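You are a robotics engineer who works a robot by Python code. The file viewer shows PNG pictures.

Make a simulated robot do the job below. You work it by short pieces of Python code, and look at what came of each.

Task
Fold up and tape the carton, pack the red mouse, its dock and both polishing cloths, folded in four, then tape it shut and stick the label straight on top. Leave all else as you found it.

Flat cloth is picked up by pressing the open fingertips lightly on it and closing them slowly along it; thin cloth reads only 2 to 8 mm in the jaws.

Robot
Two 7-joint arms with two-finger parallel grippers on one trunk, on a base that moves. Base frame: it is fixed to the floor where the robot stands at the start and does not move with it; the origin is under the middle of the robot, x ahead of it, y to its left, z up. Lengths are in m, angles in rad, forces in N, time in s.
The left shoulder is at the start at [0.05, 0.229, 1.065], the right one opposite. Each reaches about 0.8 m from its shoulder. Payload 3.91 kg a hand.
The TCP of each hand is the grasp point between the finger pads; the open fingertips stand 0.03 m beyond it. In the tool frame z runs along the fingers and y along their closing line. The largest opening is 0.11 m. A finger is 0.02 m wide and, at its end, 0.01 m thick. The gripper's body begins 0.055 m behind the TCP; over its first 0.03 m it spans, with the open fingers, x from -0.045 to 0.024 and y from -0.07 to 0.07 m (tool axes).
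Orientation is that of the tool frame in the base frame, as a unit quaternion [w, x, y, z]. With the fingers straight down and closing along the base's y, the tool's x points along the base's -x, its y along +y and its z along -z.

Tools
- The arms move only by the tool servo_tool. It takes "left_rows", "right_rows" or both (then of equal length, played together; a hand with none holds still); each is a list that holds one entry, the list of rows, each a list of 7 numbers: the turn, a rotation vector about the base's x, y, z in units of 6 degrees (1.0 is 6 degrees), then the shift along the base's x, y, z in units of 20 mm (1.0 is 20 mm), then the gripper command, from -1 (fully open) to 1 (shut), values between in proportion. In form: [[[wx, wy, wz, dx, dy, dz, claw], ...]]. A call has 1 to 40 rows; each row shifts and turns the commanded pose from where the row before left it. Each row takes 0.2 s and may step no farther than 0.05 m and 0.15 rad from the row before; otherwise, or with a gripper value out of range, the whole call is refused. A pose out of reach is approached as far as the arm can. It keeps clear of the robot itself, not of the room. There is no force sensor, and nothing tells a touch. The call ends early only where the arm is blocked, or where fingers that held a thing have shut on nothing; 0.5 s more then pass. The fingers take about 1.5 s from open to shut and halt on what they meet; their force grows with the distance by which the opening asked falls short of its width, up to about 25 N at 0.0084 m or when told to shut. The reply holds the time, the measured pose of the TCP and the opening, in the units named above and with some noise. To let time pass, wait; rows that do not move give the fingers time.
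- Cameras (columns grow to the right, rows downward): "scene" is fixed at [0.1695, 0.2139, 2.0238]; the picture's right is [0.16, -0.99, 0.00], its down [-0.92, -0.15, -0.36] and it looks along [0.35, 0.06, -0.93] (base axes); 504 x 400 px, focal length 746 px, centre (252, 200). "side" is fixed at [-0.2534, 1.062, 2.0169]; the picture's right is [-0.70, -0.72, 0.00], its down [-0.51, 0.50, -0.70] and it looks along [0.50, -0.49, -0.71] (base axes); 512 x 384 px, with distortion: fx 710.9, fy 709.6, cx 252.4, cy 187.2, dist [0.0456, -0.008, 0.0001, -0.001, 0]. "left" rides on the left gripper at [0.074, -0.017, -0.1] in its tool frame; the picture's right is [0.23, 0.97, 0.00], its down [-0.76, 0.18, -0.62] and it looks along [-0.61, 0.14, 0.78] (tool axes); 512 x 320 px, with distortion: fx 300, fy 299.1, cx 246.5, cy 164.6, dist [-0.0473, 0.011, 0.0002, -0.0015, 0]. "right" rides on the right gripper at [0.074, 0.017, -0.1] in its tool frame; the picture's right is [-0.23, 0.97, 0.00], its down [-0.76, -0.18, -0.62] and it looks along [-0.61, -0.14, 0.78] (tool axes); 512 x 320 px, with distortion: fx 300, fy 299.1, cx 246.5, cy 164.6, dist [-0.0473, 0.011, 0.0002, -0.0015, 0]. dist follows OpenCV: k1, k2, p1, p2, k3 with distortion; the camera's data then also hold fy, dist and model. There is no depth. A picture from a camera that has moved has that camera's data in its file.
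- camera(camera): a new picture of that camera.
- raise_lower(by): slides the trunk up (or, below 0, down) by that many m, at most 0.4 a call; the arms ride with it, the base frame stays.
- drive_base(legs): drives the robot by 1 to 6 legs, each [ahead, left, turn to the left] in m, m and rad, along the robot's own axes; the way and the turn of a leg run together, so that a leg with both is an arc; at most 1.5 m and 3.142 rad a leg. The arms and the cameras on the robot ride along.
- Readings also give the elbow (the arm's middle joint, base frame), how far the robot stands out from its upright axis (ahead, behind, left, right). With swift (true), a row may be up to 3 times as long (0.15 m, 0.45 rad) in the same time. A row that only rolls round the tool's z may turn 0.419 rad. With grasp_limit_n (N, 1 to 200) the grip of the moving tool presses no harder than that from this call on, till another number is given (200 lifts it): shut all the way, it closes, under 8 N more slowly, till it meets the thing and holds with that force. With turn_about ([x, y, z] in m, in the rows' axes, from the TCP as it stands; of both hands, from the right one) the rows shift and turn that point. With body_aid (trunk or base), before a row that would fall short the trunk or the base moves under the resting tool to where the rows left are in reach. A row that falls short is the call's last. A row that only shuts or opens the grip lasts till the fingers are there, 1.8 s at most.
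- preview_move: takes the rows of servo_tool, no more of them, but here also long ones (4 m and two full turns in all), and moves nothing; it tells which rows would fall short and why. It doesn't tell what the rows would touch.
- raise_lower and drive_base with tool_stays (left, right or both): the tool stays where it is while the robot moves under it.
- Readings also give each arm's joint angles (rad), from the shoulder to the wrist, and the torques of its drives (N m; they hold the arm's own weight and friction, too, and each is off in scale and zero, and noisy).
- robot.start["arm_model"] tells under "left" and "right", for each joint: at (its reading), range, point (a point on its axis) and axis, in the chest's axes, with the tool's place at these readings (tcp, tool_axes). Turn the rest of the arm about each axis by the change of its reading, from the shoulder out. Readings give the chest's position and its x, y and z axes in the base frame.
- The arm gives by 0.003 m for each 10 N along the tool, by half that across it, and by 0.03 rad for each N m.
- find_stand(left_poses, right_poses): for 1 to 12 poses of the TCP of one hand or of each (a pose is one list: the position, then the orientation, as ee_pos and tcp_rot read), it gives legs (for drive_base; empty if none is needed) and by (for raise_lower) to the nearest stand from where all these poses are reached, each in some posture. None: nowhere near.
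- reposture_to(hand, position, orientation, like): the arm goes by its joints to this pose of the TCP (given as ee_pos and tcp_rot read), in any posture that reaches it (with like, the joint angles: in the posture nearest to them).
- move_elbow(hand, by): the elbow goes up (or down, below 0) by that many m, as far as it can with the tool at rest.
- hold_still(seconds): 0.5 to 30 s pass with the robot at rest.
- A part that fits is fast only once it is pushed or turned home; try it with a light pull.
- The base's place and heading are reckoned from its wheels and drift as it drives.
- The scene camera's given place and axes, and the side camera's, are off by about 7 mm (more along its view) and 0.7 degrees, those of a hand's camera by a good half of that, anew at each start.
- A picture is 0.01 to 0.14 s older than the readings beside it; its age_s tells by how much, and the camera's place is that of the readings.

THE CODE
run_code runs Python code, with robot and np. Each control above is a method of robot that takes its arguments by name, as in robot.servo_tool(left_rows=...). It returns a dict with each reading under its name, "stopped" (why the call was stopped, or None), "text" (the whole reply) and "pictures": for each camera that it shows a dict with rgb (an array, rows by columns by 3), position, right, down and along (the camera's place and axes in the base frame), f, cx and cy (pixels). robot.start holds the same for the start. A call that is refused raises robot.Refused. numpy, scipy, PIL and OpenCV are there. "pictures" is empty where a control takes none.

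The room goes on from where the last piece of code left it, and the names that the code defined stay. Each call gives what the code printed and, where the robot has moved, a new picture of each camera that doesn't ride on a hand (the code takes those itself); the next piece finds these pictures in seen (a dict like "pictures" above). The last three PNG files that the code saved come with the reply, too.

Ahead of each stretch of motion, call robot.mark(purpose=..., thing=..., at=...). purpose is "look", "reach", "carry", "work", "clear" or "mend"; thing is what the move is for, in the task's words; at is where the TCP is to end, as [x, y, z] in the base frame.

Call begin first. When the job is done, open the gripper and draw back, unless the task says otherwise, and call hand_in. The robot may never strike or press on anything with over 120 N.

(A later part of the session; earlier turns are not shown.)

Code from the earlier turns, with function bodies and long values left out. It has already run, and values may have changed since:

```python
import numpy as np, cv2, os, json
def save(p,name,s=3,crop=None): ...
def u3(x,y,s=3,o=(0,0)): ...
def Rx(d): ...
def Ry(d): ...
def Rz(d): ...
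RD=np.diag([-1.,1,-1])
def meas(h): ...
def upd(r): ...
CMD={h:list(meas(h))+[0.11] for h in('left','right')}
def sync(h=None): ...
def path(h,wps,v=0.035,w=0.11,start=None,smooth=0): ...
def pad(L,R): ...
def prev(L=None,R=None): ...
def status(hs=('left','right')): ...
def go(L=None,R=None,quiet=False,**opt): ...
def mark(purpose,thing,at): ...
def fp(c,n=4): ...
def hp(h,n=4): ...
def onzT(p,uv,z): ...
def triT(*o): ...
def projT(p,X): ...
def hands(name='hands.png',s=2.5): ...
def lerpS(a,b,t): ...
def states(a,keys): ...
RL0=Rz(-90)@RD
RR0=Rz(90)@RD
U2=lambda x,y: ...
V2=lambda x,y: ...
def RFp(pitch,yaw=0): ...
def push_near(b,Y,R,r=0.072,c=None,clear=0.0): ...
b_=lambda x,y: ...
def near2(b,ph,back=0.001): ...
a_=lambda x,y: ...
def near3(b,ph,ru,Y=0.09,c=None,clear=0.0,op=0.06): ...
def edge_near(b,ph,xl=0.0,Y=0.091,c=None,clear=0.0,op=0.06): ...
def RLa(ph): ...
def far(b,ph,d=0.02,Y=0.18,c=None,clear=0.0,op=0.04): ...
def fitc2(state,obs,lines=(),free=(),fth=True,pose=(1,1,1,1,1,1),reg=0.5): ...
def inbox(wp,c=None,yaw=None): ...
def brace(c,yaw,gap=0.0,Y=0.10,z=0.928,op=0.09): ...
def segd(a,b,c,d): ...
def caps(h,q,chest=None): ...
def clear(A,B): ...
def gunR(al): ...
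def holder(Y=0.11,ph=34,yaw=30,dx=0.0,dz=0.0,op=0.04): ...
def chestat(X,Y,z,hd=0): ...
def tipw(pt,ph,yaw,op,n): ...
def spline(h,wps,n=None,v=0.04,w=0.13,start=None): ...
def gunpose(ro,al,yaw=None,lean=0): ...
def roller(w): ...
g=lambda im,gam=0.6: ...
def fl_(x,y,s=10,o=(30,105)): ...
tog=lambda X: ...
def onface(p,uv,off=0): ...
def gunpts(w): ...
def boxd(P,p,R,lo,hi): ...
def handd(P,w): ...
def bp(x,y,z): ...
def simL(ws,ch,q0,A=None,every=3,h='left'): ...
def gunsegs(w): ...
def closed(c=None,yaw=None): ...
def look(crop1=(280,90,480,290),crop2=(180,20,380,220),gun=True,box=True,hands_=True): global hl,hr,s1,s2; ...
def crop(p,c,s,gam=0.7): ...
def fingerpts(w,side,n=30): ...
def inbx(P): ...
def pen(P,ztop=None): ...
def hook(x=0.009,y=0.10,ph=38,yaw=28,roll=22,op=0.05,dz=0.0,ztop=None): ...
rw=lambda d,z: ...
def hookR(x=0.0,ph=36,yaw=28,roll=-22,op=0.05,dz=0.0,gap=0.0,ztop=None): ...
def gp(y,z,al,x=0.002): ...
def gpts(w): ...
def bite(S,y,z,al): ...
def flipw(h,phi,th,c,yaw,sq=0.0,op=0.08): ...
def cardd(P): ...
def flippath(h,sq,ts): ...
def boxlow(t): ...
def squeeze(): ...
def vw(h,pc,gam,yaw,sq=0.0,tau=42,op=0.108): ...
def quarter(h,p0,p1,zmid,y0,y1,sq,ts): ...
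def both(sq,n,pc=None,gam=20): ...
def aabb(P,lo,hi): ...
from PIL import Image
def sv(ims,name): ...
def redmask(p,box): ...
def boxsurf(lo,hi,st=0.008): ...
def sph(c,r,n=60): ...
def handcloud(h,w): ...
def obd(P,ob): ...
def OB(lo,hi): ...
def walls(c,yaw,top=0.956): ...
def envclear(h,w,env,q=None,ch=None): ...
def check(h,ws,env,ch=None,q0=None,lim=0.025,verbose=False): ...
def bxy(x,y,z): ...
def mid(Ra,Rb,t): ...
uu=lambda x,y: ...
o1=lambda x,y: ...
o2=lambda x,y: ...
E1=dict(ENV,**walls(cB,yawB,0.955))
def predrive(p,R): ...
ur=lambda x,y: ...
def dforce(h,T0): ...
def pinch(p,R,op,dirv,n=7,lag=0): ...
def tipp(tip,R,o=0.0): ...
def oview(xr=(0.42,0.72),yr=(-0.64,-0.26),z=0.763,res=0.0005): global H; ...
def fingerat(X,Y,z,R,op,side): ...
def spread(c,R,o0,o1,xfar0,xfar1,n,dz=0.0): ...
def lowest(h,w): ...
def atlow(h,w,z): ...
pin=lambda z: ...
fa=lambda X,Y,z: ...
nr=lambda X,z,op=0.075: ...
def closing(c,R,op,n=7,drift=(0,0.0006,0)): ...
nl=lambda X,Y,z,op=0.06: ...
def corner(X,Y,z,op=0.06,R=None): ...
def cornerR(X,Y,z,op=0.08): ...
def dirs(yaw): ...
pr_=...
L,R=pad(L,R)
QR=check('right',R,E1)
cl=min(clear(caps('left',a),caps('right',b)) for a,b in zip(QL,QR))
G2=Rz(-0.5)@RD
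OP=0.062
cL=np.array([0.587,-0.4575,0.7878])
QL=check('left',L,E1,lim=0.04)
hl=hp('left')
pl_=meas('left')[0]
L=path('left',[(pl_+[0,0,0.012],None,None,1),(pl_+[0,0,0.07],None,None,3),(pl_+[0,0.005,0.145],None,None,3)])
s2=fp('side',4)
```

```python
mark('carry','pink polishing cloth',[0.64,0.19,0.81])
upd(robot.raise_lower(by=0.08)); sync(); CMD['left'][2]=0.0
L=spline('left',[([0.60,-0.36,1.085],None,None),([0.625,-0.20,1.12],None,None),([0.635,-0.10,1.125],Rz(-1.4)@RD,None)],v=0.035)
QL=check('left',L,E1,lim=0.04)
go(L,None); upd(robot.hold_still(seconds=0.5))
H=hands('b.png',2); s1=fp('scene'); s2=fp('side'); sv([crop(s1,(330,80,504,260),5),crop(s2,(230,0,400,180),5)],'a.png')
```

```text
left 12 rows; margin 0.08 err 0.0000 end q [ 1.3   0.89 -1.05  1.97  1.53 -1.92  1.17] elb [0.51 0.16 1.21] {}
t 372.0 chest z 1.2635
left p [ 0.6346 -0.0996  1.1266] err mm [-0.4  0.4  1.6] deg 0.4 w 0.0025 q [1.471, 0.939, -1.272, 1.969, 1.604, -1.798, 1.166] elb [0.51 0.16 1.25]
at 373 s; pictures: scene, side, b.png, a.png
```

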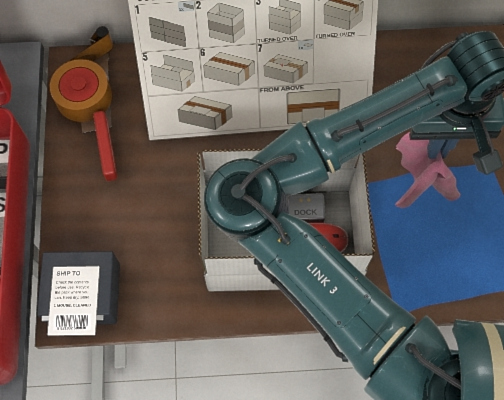

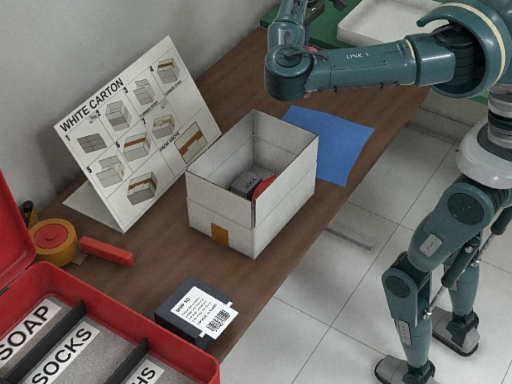

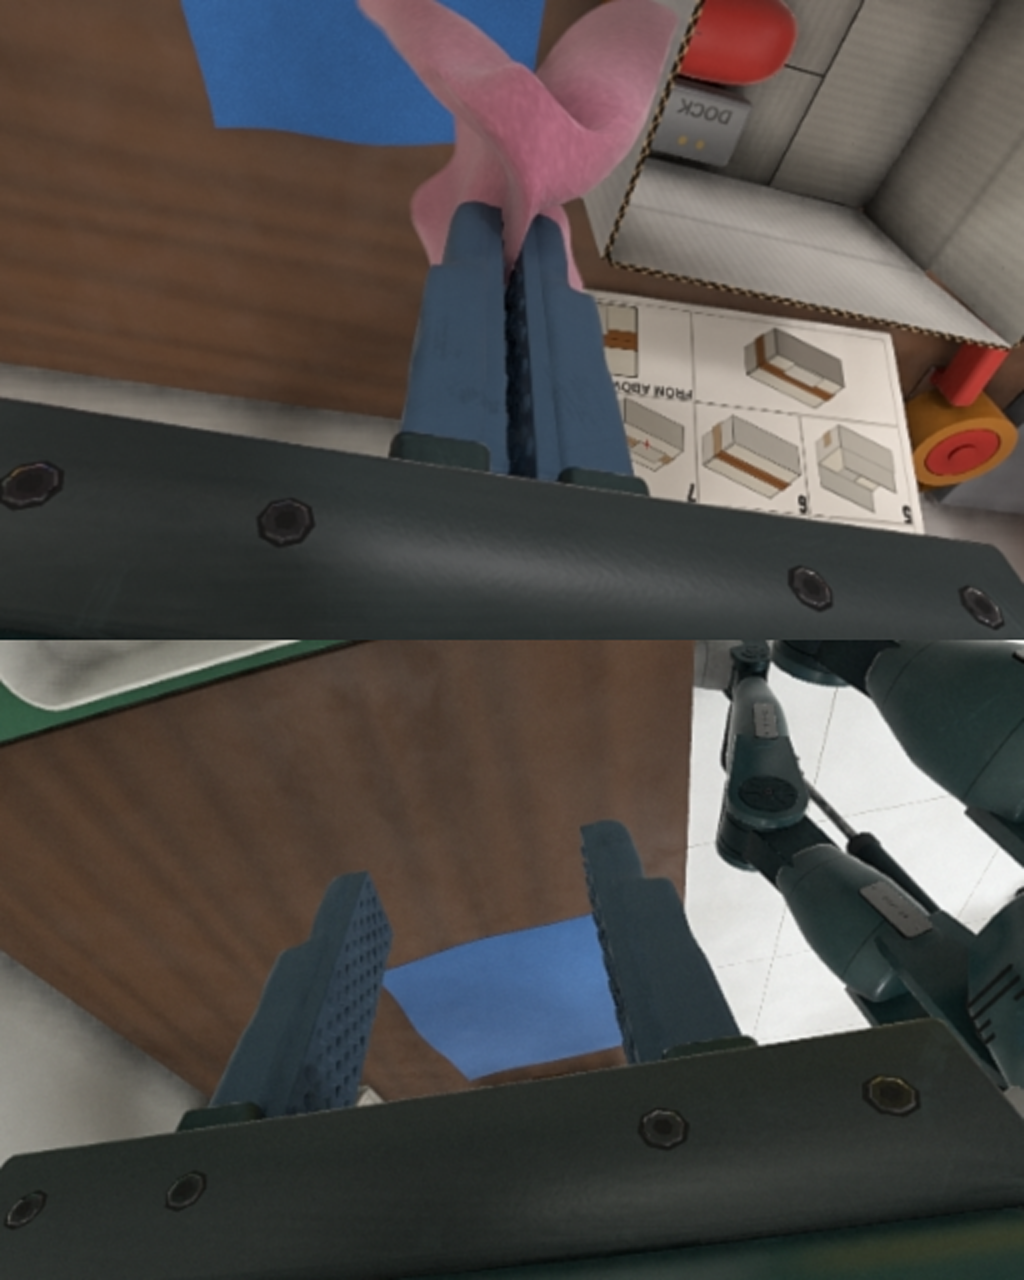

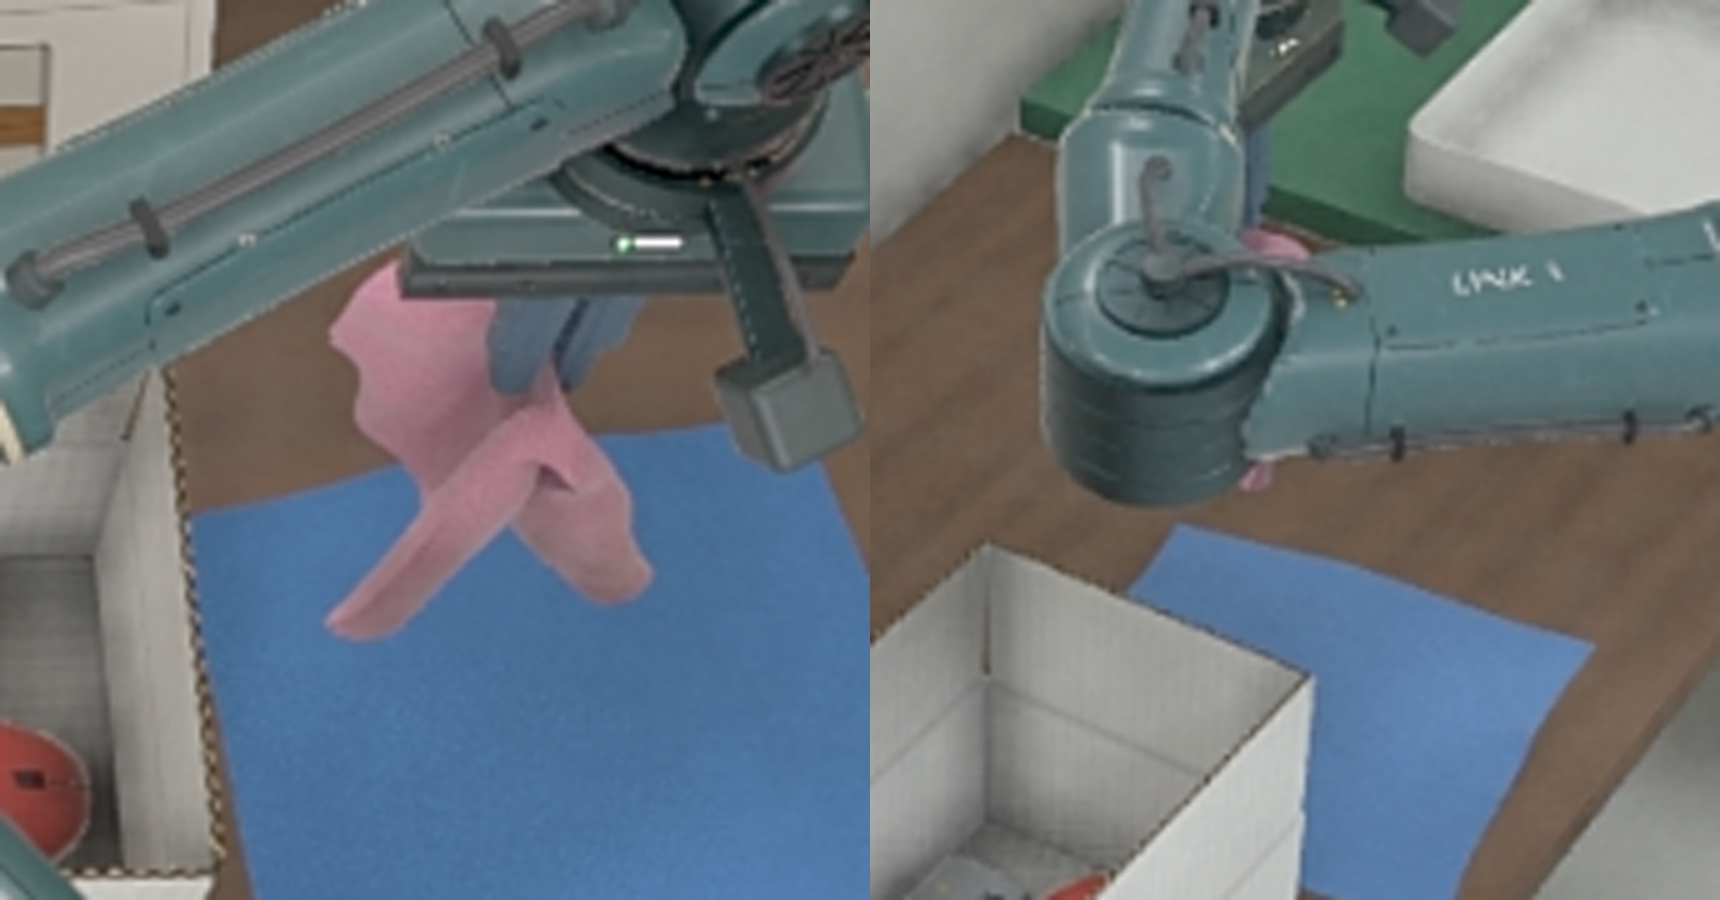

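```python
hl=H['left']
P=[onzT(hl,uu(*u),z) for u,z in(((610,261),0.955),((1008,346),0.955),((698,5),0.951),((609,253),0.951))]
print(np.round(P,4)); print('floor FL',onzT(hl,uu(863,210),0.768),'mouse rear',onzT(hl,uu(797,28),0.78))
for nm,a,b in(('left foot',(397,206),(678,20)),('right foot',(460,197),(357,6))):
    print(nm,triT((s1,a),(hl,uu(*b))))
print('tcp',meas('left')[0],'scene sees tips',projT(s1,meas('left')[0]+[0,0,-0.03]))
```

```text
[[ 0.7135 -0.0238  0.955 ]
 [ 0.7202  0.228   0.955 ]
 [ 0.5916 -0.0257  0.951 ]
 [ 0.7112 -0.0245  0.951 ]]
floor FL [0.726  0.2344 0.768 ] mouse rear [0.6076 0.1028 0.78  ]
left foot (array([ 0.5873, -0.0547,  1.0223]), array([0.0024, 0.0024]))
right foot (array([ 0.6105, -0.1575,  0.9866]), array([0.0037, 0.0037]))
tcp [ 0.6346 -0.0999  1.1262] scene sees tips [[434.1917 151.9736]]
at 373 s; pictures: none, as the robot has not moved
```

```python
cB=np.array([0.629,0.103,0.8145]); yawB=-1.4; E1.update(walls(cB,yawB,0.955))
E1['mouse']=OB([0.588,-0.012,0.76],[0.651,0.105,0.807]); E1['dock']=OB([0.658,0.017,0.76],[0.708,0.09,0.792])
def inb(y,z,th,x=0.017,op=0.0): return tipp(bxy(x,y,z),Rz(yawB)@Rx(th)@RD,op)
A=spline('left',[inb(-0.06,1.10,-10),inb(0.01,1.07,-18),inb(0.01,0.97,-22),inb(-0.015,0.905,-30)],v=0.04)
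B=[inb(-0.028,0.882,-32),inb(-0.028,0.868,-32),inb(-0.010,0.858,-29),inb(0.010,0.846,-22),inb(0.030,0.833,-14),inb(0.048,0.822,-6),inb(0.064,0.811,2),inb(0.076,0.802,10),inb(0.086,0.794,18),inb(0.094,0.788,25),inb(0.099,0.783,30)]
QL=check('left',A+B,E1,lim=0.03,verbose=True)
for w,q in zip(B,QL[len(A):]): print({k:(round(float(v[0]),3),v[1]) for k,v in envclear('left',w,E1,q).items() if v[0]<0.02})
```

```text
0 [ 0.638 -0.059  1.128] [ 1.45  1.08 -1.24  1.98  1.63 -1.76  1.04] m 0.25 e 0.0000 [0.48 0.2  1.25]
1 [ 0.641 -0.019  1.129] [ 1.42  1.2  -1.22  1.96  1.66 -1.72  0.9 ] m 0.29 e 0.0000 [0.45 0.22 1.25]
2 [0.644 0.021 1.13 ] [ 1.4   1.31 -1.2   1.91  1.7  -1.69  0.76] m 0.32 e 0.0000 [0.42 0.24 1.25]
3 [0.645 0.06  1.129] [ 1.38  1.41 -1.19  1.85  1.76 -1.65  0.61] m 0.35 e 0.0000 [0.39 0.25 1.26]
4 [0.646 0.106 1.114] [ 1.33  1.49 -1.2   1.75  1.82 -1.59  0.41] m 0.42 e 0.0001 [0.37 0.26 1.26]
5 [0.646 0.122 1.091] [ 1.28  1.53 -1.24  1.69  1.87 -1.51  0.3 ] m 0.50 e 0.0000 [0.36 0.26 1.26]
6 [0.647 0.123 1.053] [ 1.21  1.53 -1.3   1.67  1.89 -1.39  0.24] m 0.61 e 0.0000 [0.36 0.26 1.26]
7 [0.647 0.124 1.008] [ 1.14  1.51 -1.36  1.63  1.91 -1.27  0.17] m 0.74 e 0.0000 [0.36 0.26 1.25]
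8 [0.646 0.119 0.969] [ 1.07  1.47 -1.41  1.57  1.99 -1.16  0.07] m 0.85 e 0.0000 [0.37 0.26 1.24]
9 [0.646 0.103 0.931] [ 1.    1.41 -1.45  1.5   2.1  -1.06 -0.03] m 0.77 e 0.0001 [0.38 0.25 1.23]
10 [0.646 0.09  0.907] [ 0.95  1.36 -1.47  1.46  2.14 -1.01 -0.08] m 0.72 e 0.0000 [0.39 0.25 1.22]
11 [0.646 0.09  0.893] [ 0.93  1.34 -1.48  1.43  2.15 -0.99 -0.11] m 0.71 e 0.0000 [0.4  0.24 1.21]
12 [0.646 0.107 0.884] [ 0.93  1.33 -1.49  1.4   2.11 -0.99 -0.11] m 0.75 e 0.0000 [0.4  0.24 1.21]
13 [0.647 0.124 0.874] [ 0.96  1.33 -1.52  1.41  1.97 -0.97 -0.02] m 0.90 e 0.0000 [0.4  0.24 1.21]
14 [0.647 0.14  0.862] [ 0.98  1.32 -1.56  1.43  1.79 -0.95  0.11] m 1.01 e 0.0000 [0.4  0.24 1.21]
15 [0.647 0.154 0.852] [ 1.    1.3  -1.6   1.45  1.6  -0.95  0.24] m 0.97 e 0.0000 [0.41 0.24 1.21]
16 [0.648 0.166 0.841] [ 1.01  1.27 -1.64  1.45  1.42 -0.97  0.39] m 0.93 e 0.0000 [0.41 0.23 1.2 ]
17 [0.648 0.173 0.832] [ 1.02  1.24 -1.67  1.46  1.25 -1.02  0.53] m 0.89 e 0.0000 [0.42 0.23 1.2 ]
18 [0.648 0.179 0.823] [ 1.02  1.18 -1.71  1.46  1.09 -1.08  0.66] m 0.85 e 0.0000 [0.43 0.22 1.19]
19 [0.648 0.184 0.815] [ 1.02  1.13 -1.74  1.44  0.98 -1.15  0.76] m 0.82 e 0.0000 [0.44 0.21 1.18]
20 [0.648 0.187 0.809] [ 1.01  1.09 -1.77  1.42  0.9  -1.2   0.83] m 0.80 e 0.0000 [0.45 0.2  1.17]
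left 21 rows; margin 0.25 err 0.0001 end q [ 1.01  1.09 -1.77  1.42  0.9  -1.2   0.83] elb [0.45 0.2  1.17] {'table': (0.018, 'fing', 20), 'near': (0.0092, 'cam', 16), 'far': (0.0268, 'motor', 20), 'lft': (-0.002, 'body', 16), 'mouse': (0.0146, 'body', 20)}
{}
{}
{'lft': (0.007, 'body')}
{'near': (0.017, 'cam'), 'lft': (-0.001, 'body')}
{'near': (0.012, 'cam'), 'lft': (-0.002, 'body')}
{'near': (0.01, 'cam'), 'lft': (-0.002, 'body')}
{'near': (0.009, 'cam'), 'lft': (-0.002, 'body')}
{'near': (0.009, 'cam'), 'lft': (-0.001, 'body')}
{'near': (0.009, 'cam'), 'lft': (0.002, 'body')}
{'near': (0.009, 'cam'), 'lft': (0.007, 'body')}
{'table': (0.018, 'fing'), 'near': (0.009, 'cam'), 'lft': (0.012, 'body'), 'mouse': (0.015, 'body')}
at 373 s; pictures: none, as the robot has not moved
```

```python
mark('carry','pink polishing cloth',inb(0.099,0.783,31)[0])
upd(robot.move_elbow(hand='left',by=-0.09)); sync('left'); CMD['left'][2]=0.0; status(['left'])
A=spline('left',[inb(-0.06,1.10,-10),inb(0.01,1.07,-18),inb(0.005,0.97,-22),inb(-0.018,0.905,-29),inb(-0.032,0.880,-32)],v=0.04)
B=[inb(-0.032,0.866,-31),inb(-0.016,0.857,-25),inb(0.002,0.847,-17),inb(0.020,0.836,-9),inb(0.038,0.826,-1),inb(0.054,0.816,7),inb(0.069,0.806,14),inb(0.082,0.797,21),inb(0.092,0.790,27),inb(0.099,0.784,31)]
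QL=check('left',A+B,E1,lim=0.03)
for w,q in zip(A+B,QL): print(np.round(q,2),{k:(round(float(v[0]),3),v[1]) for k,v in envclear('left',w,E1,q).items() if v[0]<0.015})
```

```text
left p [ 0.6349 -0.1002  1.1261] err mm [0. 0. 0.] deg 0.0 w 0.0025 q [1.215, 0.853, -0.937, 1.967, 1.489, -1.991, 1.166] elb [0.51 0.15 1.2 ]
left 21 rows; margin 0.07 err 0.0001 end q [ 0.68  1.08 -1.29  1.43  0.75 -1.33  0.72] elb [0.42 0.21 1.14] {'table': (0.0188, 'fing', 20), 'near': (0.0092, 'cam', 16), 'far': (0.0268, 'motor', 20), 'lft': (0.0118, 'body', 18), 'mouse': (0.0138, 'body', 20), 'dock': (0.0297, 'body', 20)}
[ 1.18  0.99 -0.88  1.97  1.53 -1.94  1.05] {}
[ 1.13  1.12 -0.83  1.96  1.58 -1.88  0.92] {}
[ 1.08  1.24 -0.79  1.92  1.63 -1.82  0.79] {}
[ 1.02  1.34 -0.76  1.86  1.69 -1.76  0.64] {}
[ 0.94  1.46 -0.75  1.76  1.77 -1.66  0.45] {}
[ 0.87  1.51 -0.78  1.7   1.85 -1.56  0.32] {}
[ 0.8   1.52 -0.83  1.68  1.86 -1.45  0.27] {}
[ 0.73  1.5  -0.89  1.66  1.87 -1.33  0.21] {}
[ 0.67  1.46 -0.93  1.6   1.91 -1.23  0.14] {}
[ 0.62  1.41 -0.97  1.55  1.96 -1.15  0.06] {}
[ 0.57  1.33 -0.99  1.48  2.01 -1.08 -0.01] {}
[ 0.56  1.31 -1.    1.46  1.98 -1.07 -0.01] {}
[ 0.59  1.31 -1.03  1.48  1.86 -1.06  0.06] {}
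[ 0.62  1.31 -1.06  1.51  1.69 -1.06  0.17] {}
[ 0.64  1.3  -1.1   1.52  1.52 -1.08  0.29] {'near': (0.014, 'cam')}
[ 0.66  1.28 -1.13  1.53  1.35 -1.12  0.39] {'near': (0.01, 'cam')}
[ 0.67  1.24 -1.17  1.54  1.18 -1.16  0.49] {'near': (0.009, 'cam')}
[ 0.68  1.21 -1.2   1.52  1.05 -1.21  0.57] {'near': (0.009, 'cam'), 'lft': (0.012, 'body')}
[ 0.68  1.16 -1.24  1.49  0.92 -1.26  0.64] {'near': (0.009, 'cam'), 'lft': (0.012, 'body')}
[ 0.69  1.12 -1.27  1.46  0.81 -1.31  0.69] {'near': (0.009, 'cam'), 'lft': (0.013, 'body')}
[ 0.68  1.08 -1.29  1.43  0.75 -1.33  0.72] {'near': (0.009, 'cam'), 'lft': (0.013, 'body'), 'mouse': (0.014, 'body')}
at 374 s; pictures: scene, side
```

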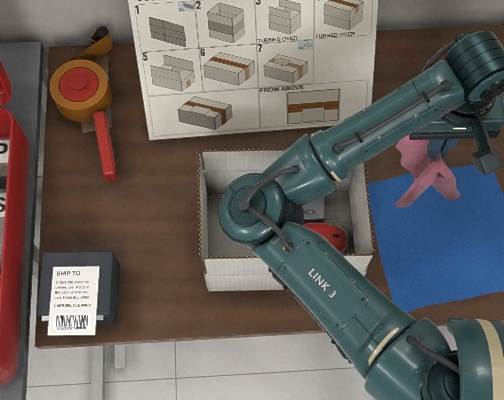

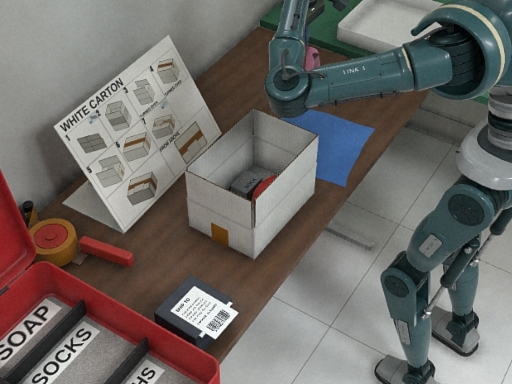

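```python
prev(A+B,None)
go(A[:-2],None)
def bview(name='a.png'):
    global s1,s2,hl
    hl=hp('left',2); s1=fp('scene',2); s2=fp('side',2)
    sv([crop(s1,(185,110,395,310),4),crop(s2,(170,70,370,270),4)],name); Image.fromarray(crop(hl,(0,0,512,320),2.5)).save('b.png')
bview()
```

```text
every row is in reach
t 377.5 chest z 1.2603
left p [0.646  0.1161 0.9787] err mm [-0.3  0.4  0.8] deg 0.4 w 0.0025 q [0.817, 1.475, -1.094, 1.607, 1.92, -1.21, 0.141] elb [0.36 0.26 1.24]
at 378 s; pictures: scene, side, a.png, b.png
```

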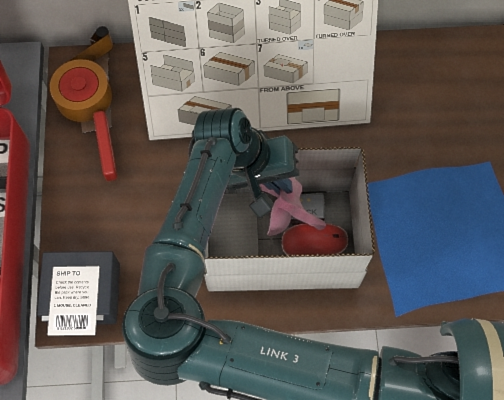

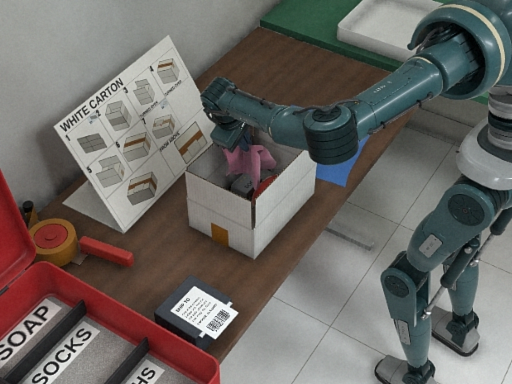

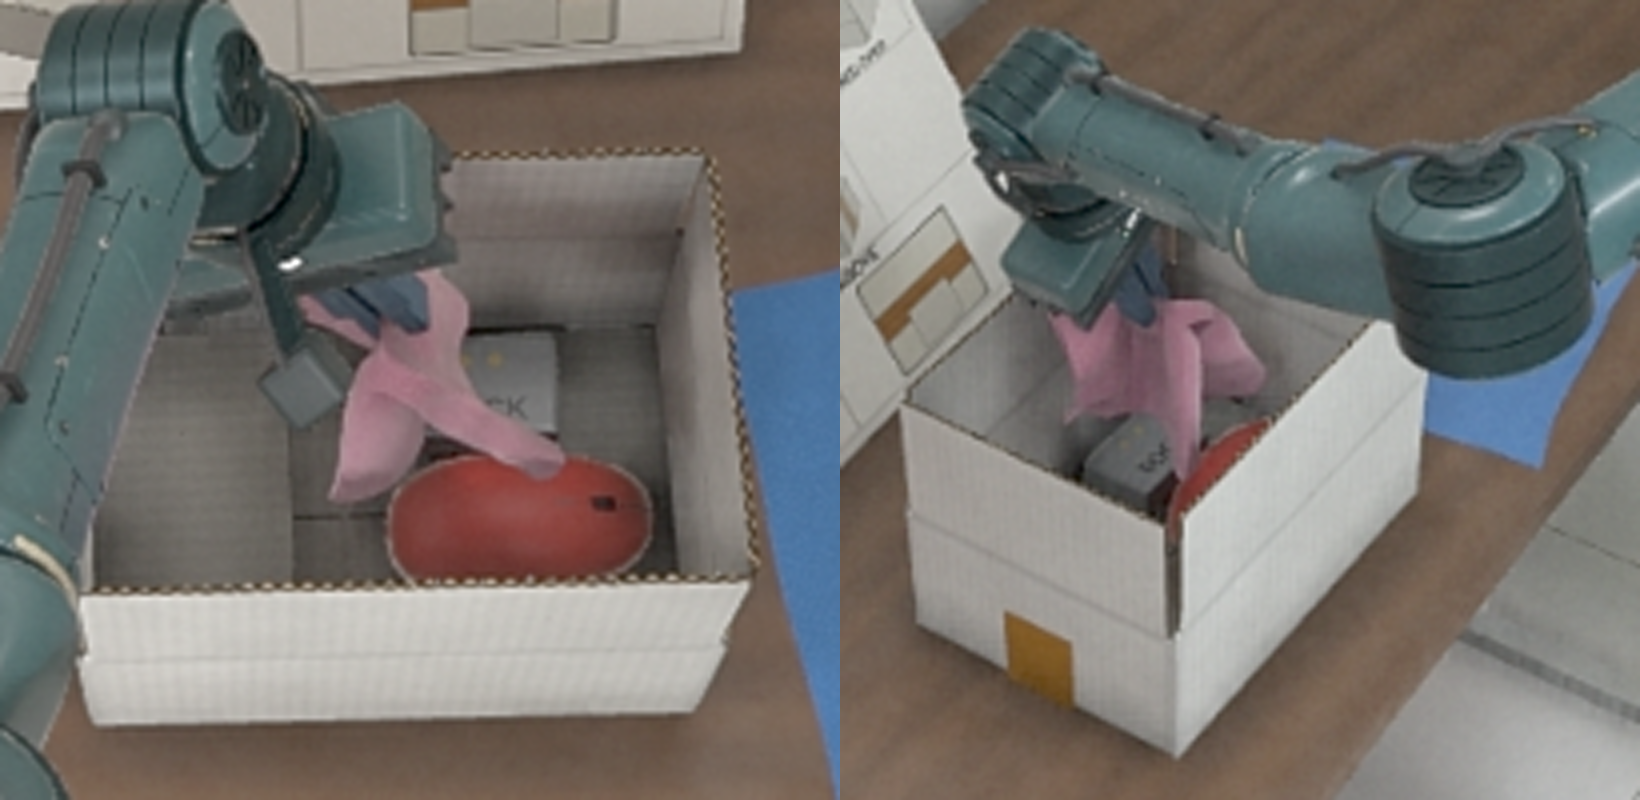

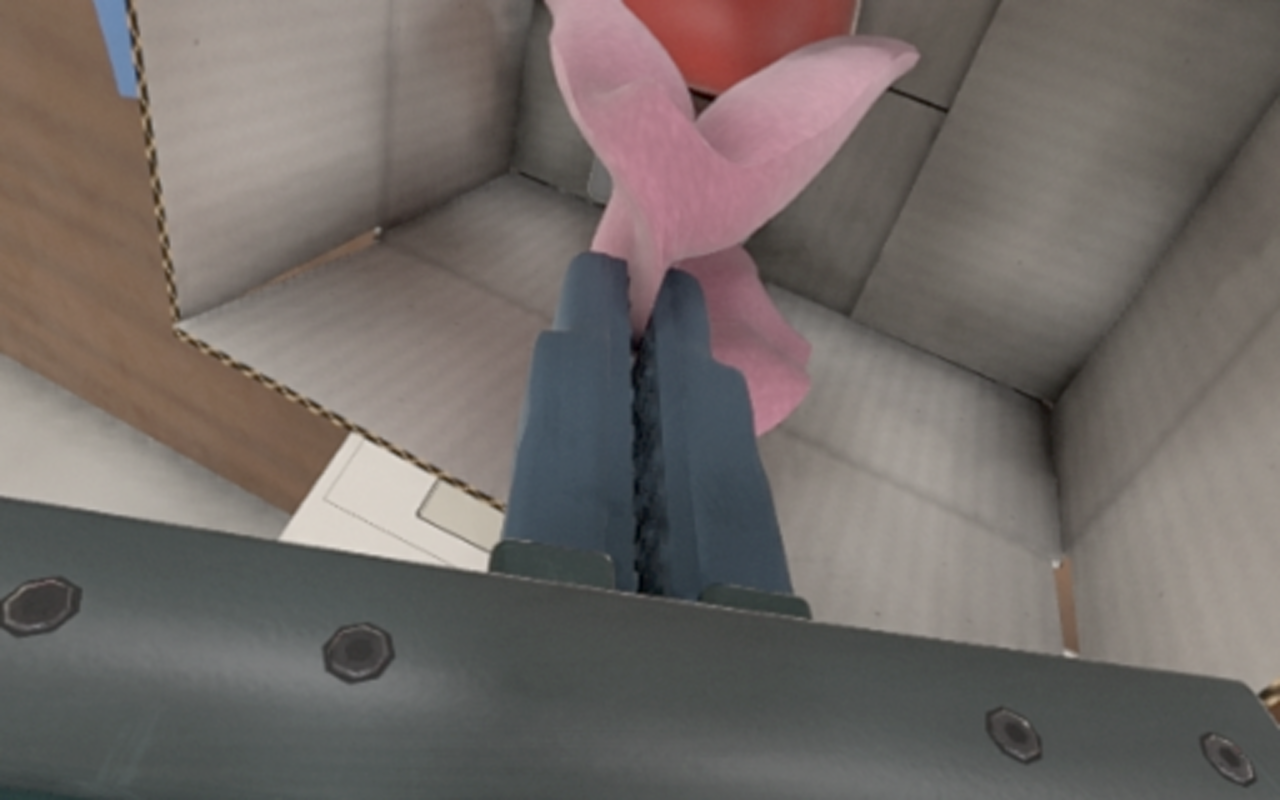

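```python
print('lead foot',triT((s1,u3(333,497,4,(185,110))),(s2,u3(343,482,4,(170,70))),(hl,u3(918,57,2.5,(0,0)))))
print('trail foot',triT((s1,u3(560,462,4,(185,110))),(s2,u3(422,385,4,(170,70)))))
print('tip',meas('left')[0]+0.03*meas('left')[1][:,2])
go(A[-2:]+B[:4],None); bview()
```

```text
lead foot (array([0.6036, 0.1311, 0.8641]), array([0.0035, 0.0005, 0.0032]))
trail foot (array([0.6155, 0.0315, 0.8569]), array([0.0028, 0.0028]))
tip [0.6458 0.104  0.9512]
t 379.3 chest z 1.2603
left p [0.6474 0.1279 0.8659] err mm [0.8 0.6 0.3] deg 0.3 w 0.0025 q [0.738, 1.307, -1.222, 1.522, 1.543, -1.052, 0.29] elb [0.39 0.24 1.19]
at 380 s; pictures: scene, side, a.png, b.png
```

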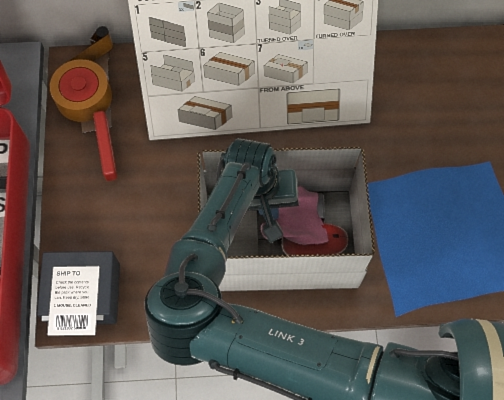

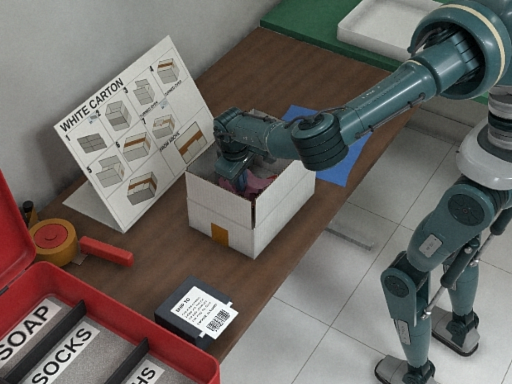

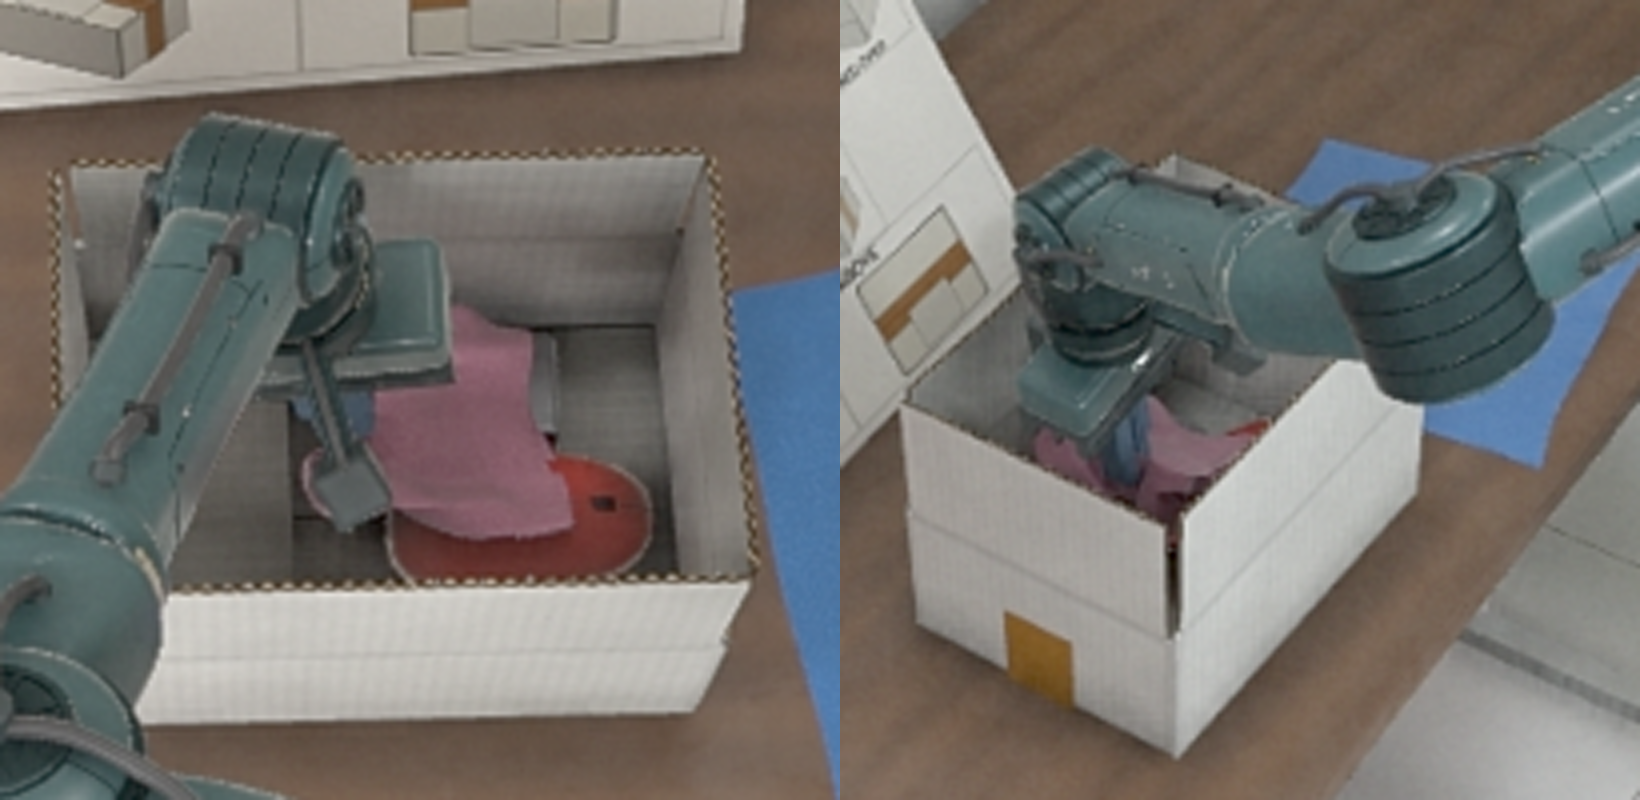

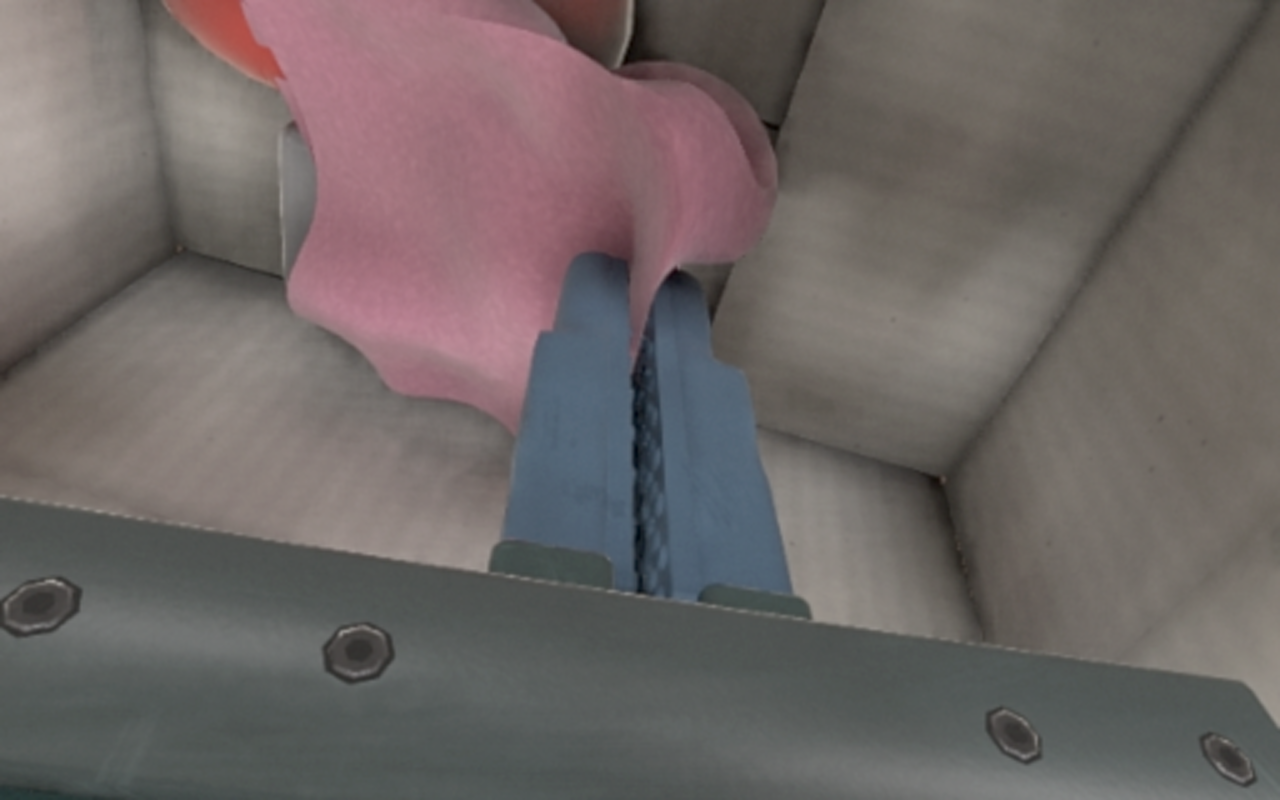

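```python
go(B[4:],None); bview()
```

```text
t 381.5 chest z 1.2602
left p [0.6479 0.1869 0.8107] err mm [-0.1  0.8  1. ] deg 0.2 w 0.0025 q [0.782, 1.096, -1.436, 1.435, 0.789, -1.302, 0.759] elb [0.43 0.21 1.15]
at 382 s; pictures: scene, side, a.png, b.png
```

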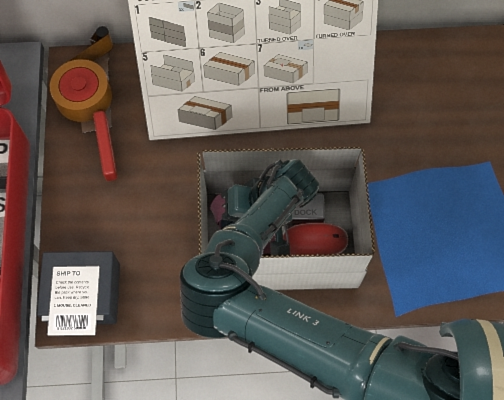

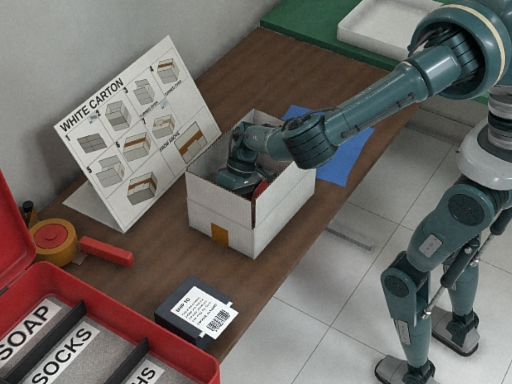

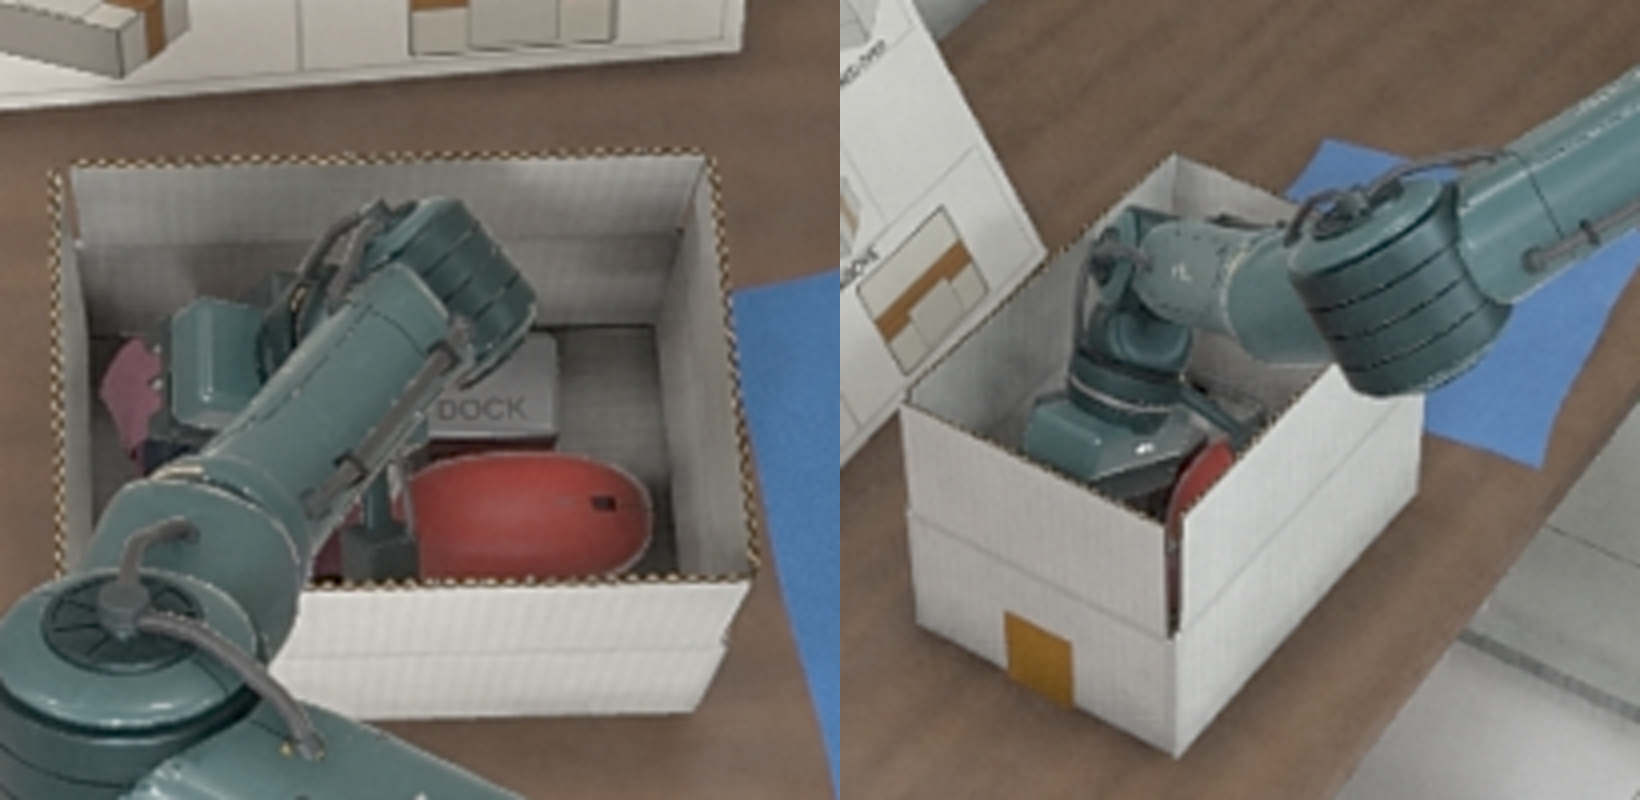

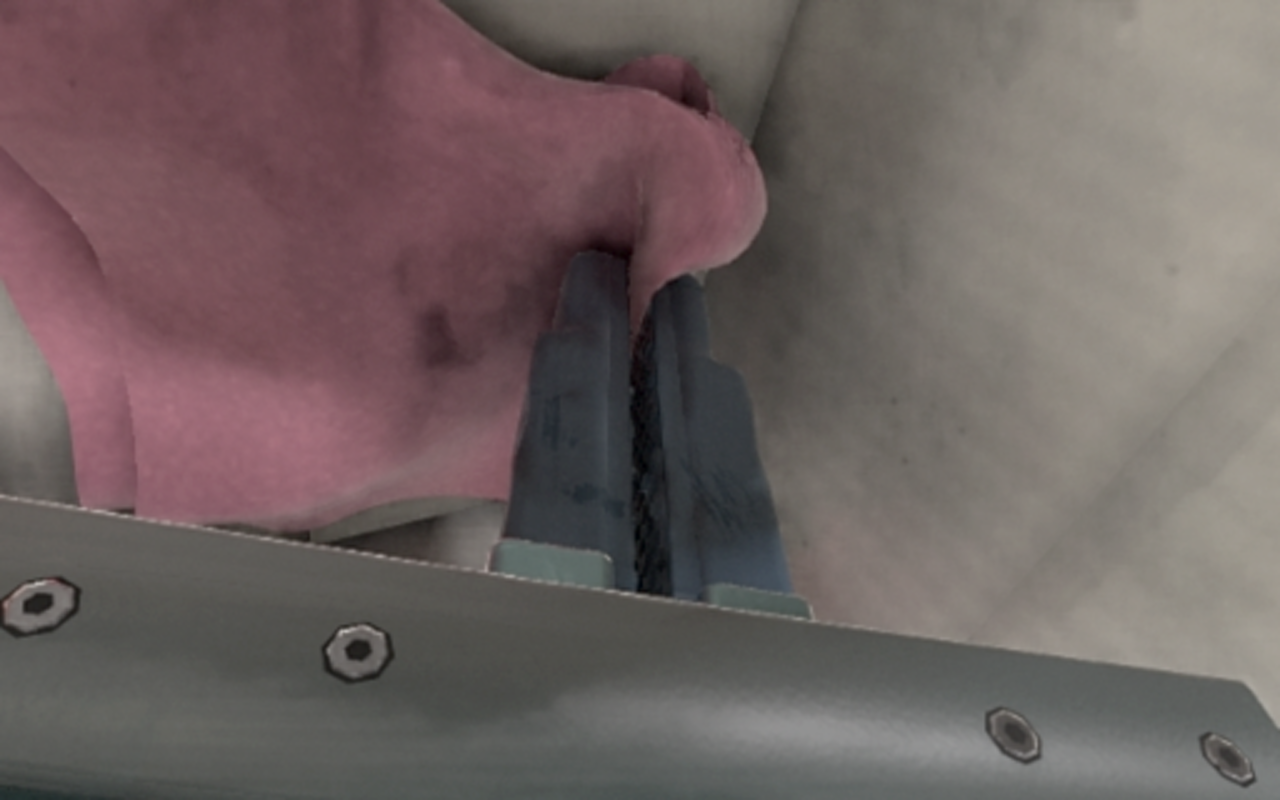

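```python
status()
bview()
```

```text
left p [0.6479 0.1869 0.8107] err mm [-0.1  0.8  1. ] deg 0.2 w 0.0025 q [0.782, 1.096, -1.436, 1.435, 0.789, -1.302, 0.759] elb [0.43 0.21 1.15]
right p [ 0.5909 -0.6396  1.0392] err mm [-0.2  0.   0.8] deg 0.2 w 0.0502 q [1.494, 1.108, -1.585, 1.653, 1.777, -1.395, -1.227] elb [ 0.31 -0.78  1.25]
at 382 s; pictures: a.png, b.png
```

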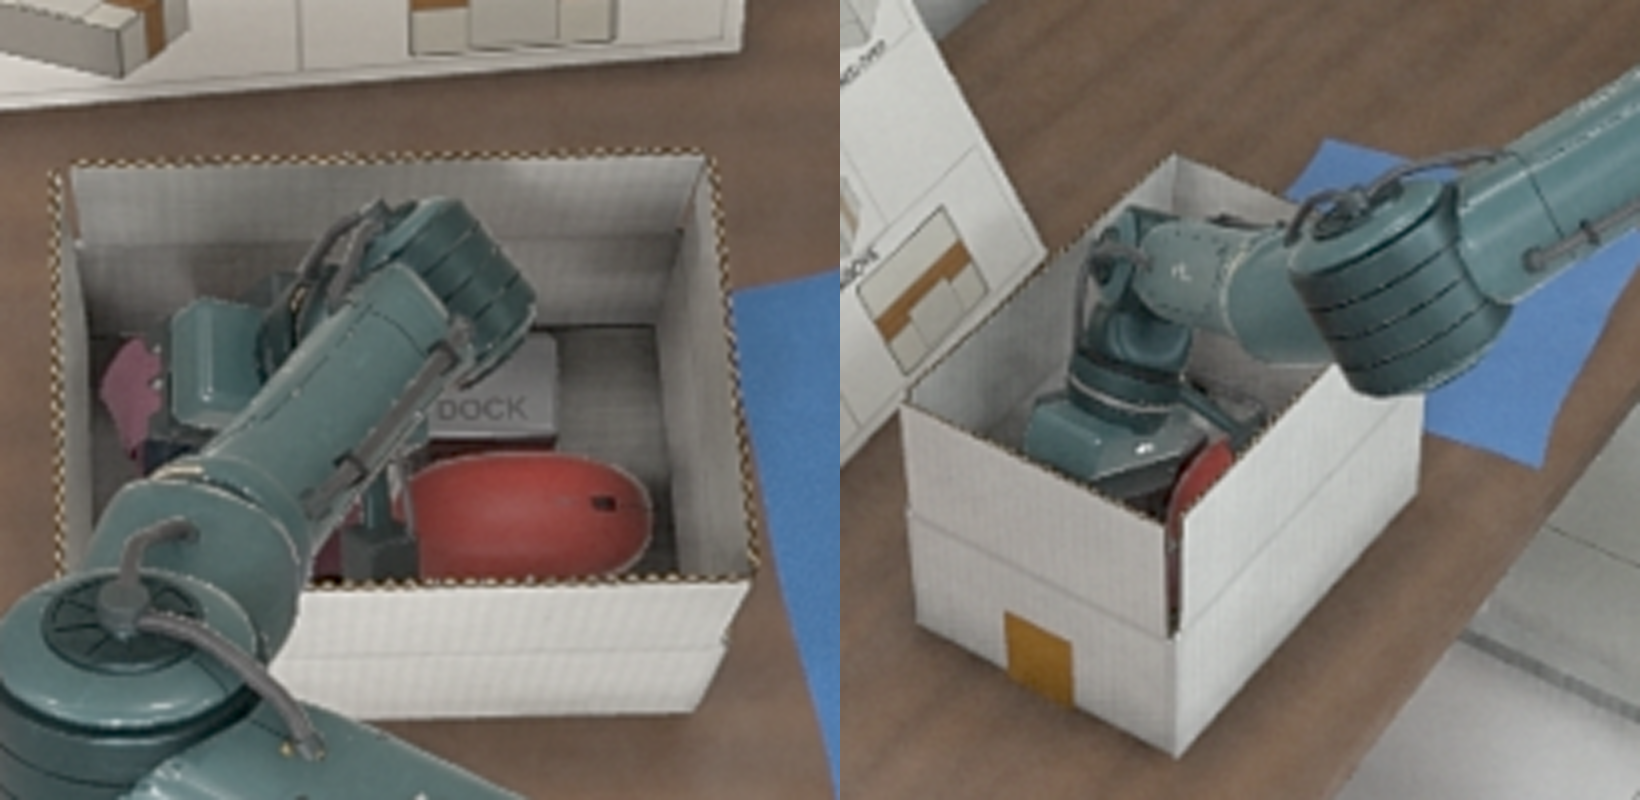

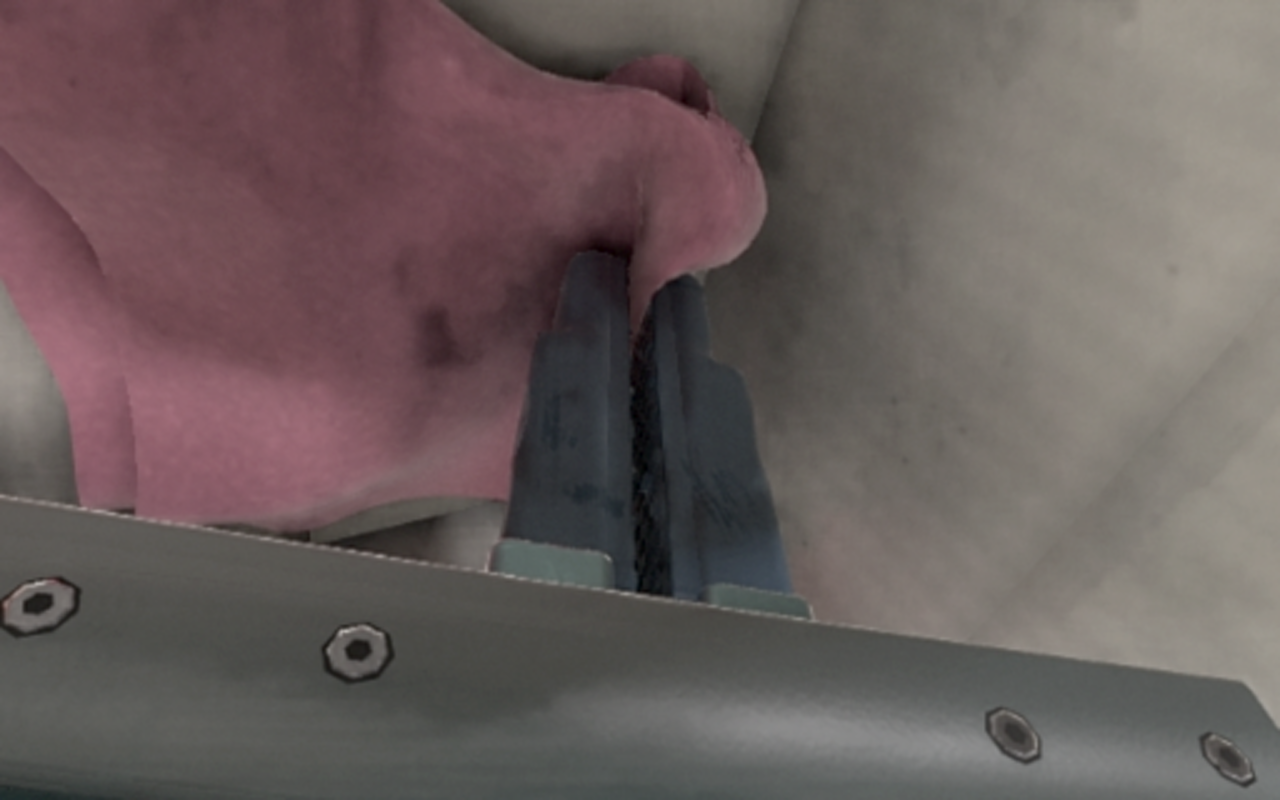

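```python
print(E1.keys())
w1=inb(0.099,0.788,31,op=0.022)
wps=[inb(0.083,0.815,29,op=0.026), inb(0.055,0.875,22,x=0.017,op=0.03), inb(0.04,0.975,10,x=0.017,op=0.04)]
Lw=spline('left',wps,start=w1,v=0.03)
Q=check('left',[w1]+Lw,E1,verbose=True)
```

```text
dict_keys(['disp', 'case', 'table', 'card', 'gun', 'green', 'near', 'far', 'lft', 'rgt', 'tray', 'mouse', 'dock'])
0 [0.648 0.186 0.814] [ 0.79  1.1  -1.43  1.44  0.79 -1.31  0.76] m 0.70 e 0.0000 [0.43 0.21 1.15]
1 [0.648 0.172 0.839] [ 0.82  1.14 -1.41  1.54  0.83 -1.36  0.76] m 0.64 e 0.0000 [0.43 0.21 1.16]
2 [0.647 0.16  0.865] [ 0.85  1.19 -1.38  1.62  0.89 -1.4   0.74] m 0.61 e 0.0000 [0.42 0.22 1.17]
3 [0.647 0.149 0.891] [ 0.88  1.23 -1.35  1.69  0.96 -1.43  0.73] m 0.57 e 0.0000 [0.42 0.23 1.19]
4 [0.647 0.144 0.919] [ 0.92  1.28 -1.31  1.75  1.04 -1.46  0.69] m 0.55 e 0.0000 [0.41 0.23 1.2 ]
5 [0.647 0.141 0.947] [ 0.95  1.33 -1.27  1.79  1.12 -1.48  0.65] m 0.53 e 0.0000 [0.4  0.24 1.21]
6 [0.647 0.138 0.975] [ 0.99  1.37 -1.23  1.81  1.21 -1.51  0.61] m 0.50 e 0.0000 [0.39 0.25 1.22]
7 [0.647 0.137 1.005] [ 1.03  1.41 -1.19  1.83  1.3  -1.54  0.57] m 0.47 e 0.0000 [0.39 0.25 1.23]
left 8 rows; margin 0.47 err 0.0000 end q [ 1.03  1.41 -1.19  1.83  1.3  -1.54  0.57] elb [0.39 0.25 1.23] {'table': (0.0172, 'fing', 0), 'near': (0.0092, 'cam', 0), 'lft': (0.0117, 'fing', 0), 'mouse': (0.0178, 'body', 0)}
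at 382 s; pictures: none, as the robot has not moved
```

```python
mark('clear','pink polishing cloth',Lw[-1][0])
go([ (CMD['left'][0]+[0,0,0.001],CMD['left'][1],0.012),(w1[0]-[0,0,0.002],w1[1],0.022),w1,w1]+Lw)
bview()
```

```text
t 384.7 chest z 1.2602
left p [0.6471 0.1377 1.0048] err mm [0.2 0.4 0.3] deg 0.2 w 0.0396 q [0.993, 1.407, -1.145, 1.829, 1.297, -1.545, 0.564] elb [0.39 0.25 1.23]
at 385 s; pictures: scene, side, a.png, b.png
```

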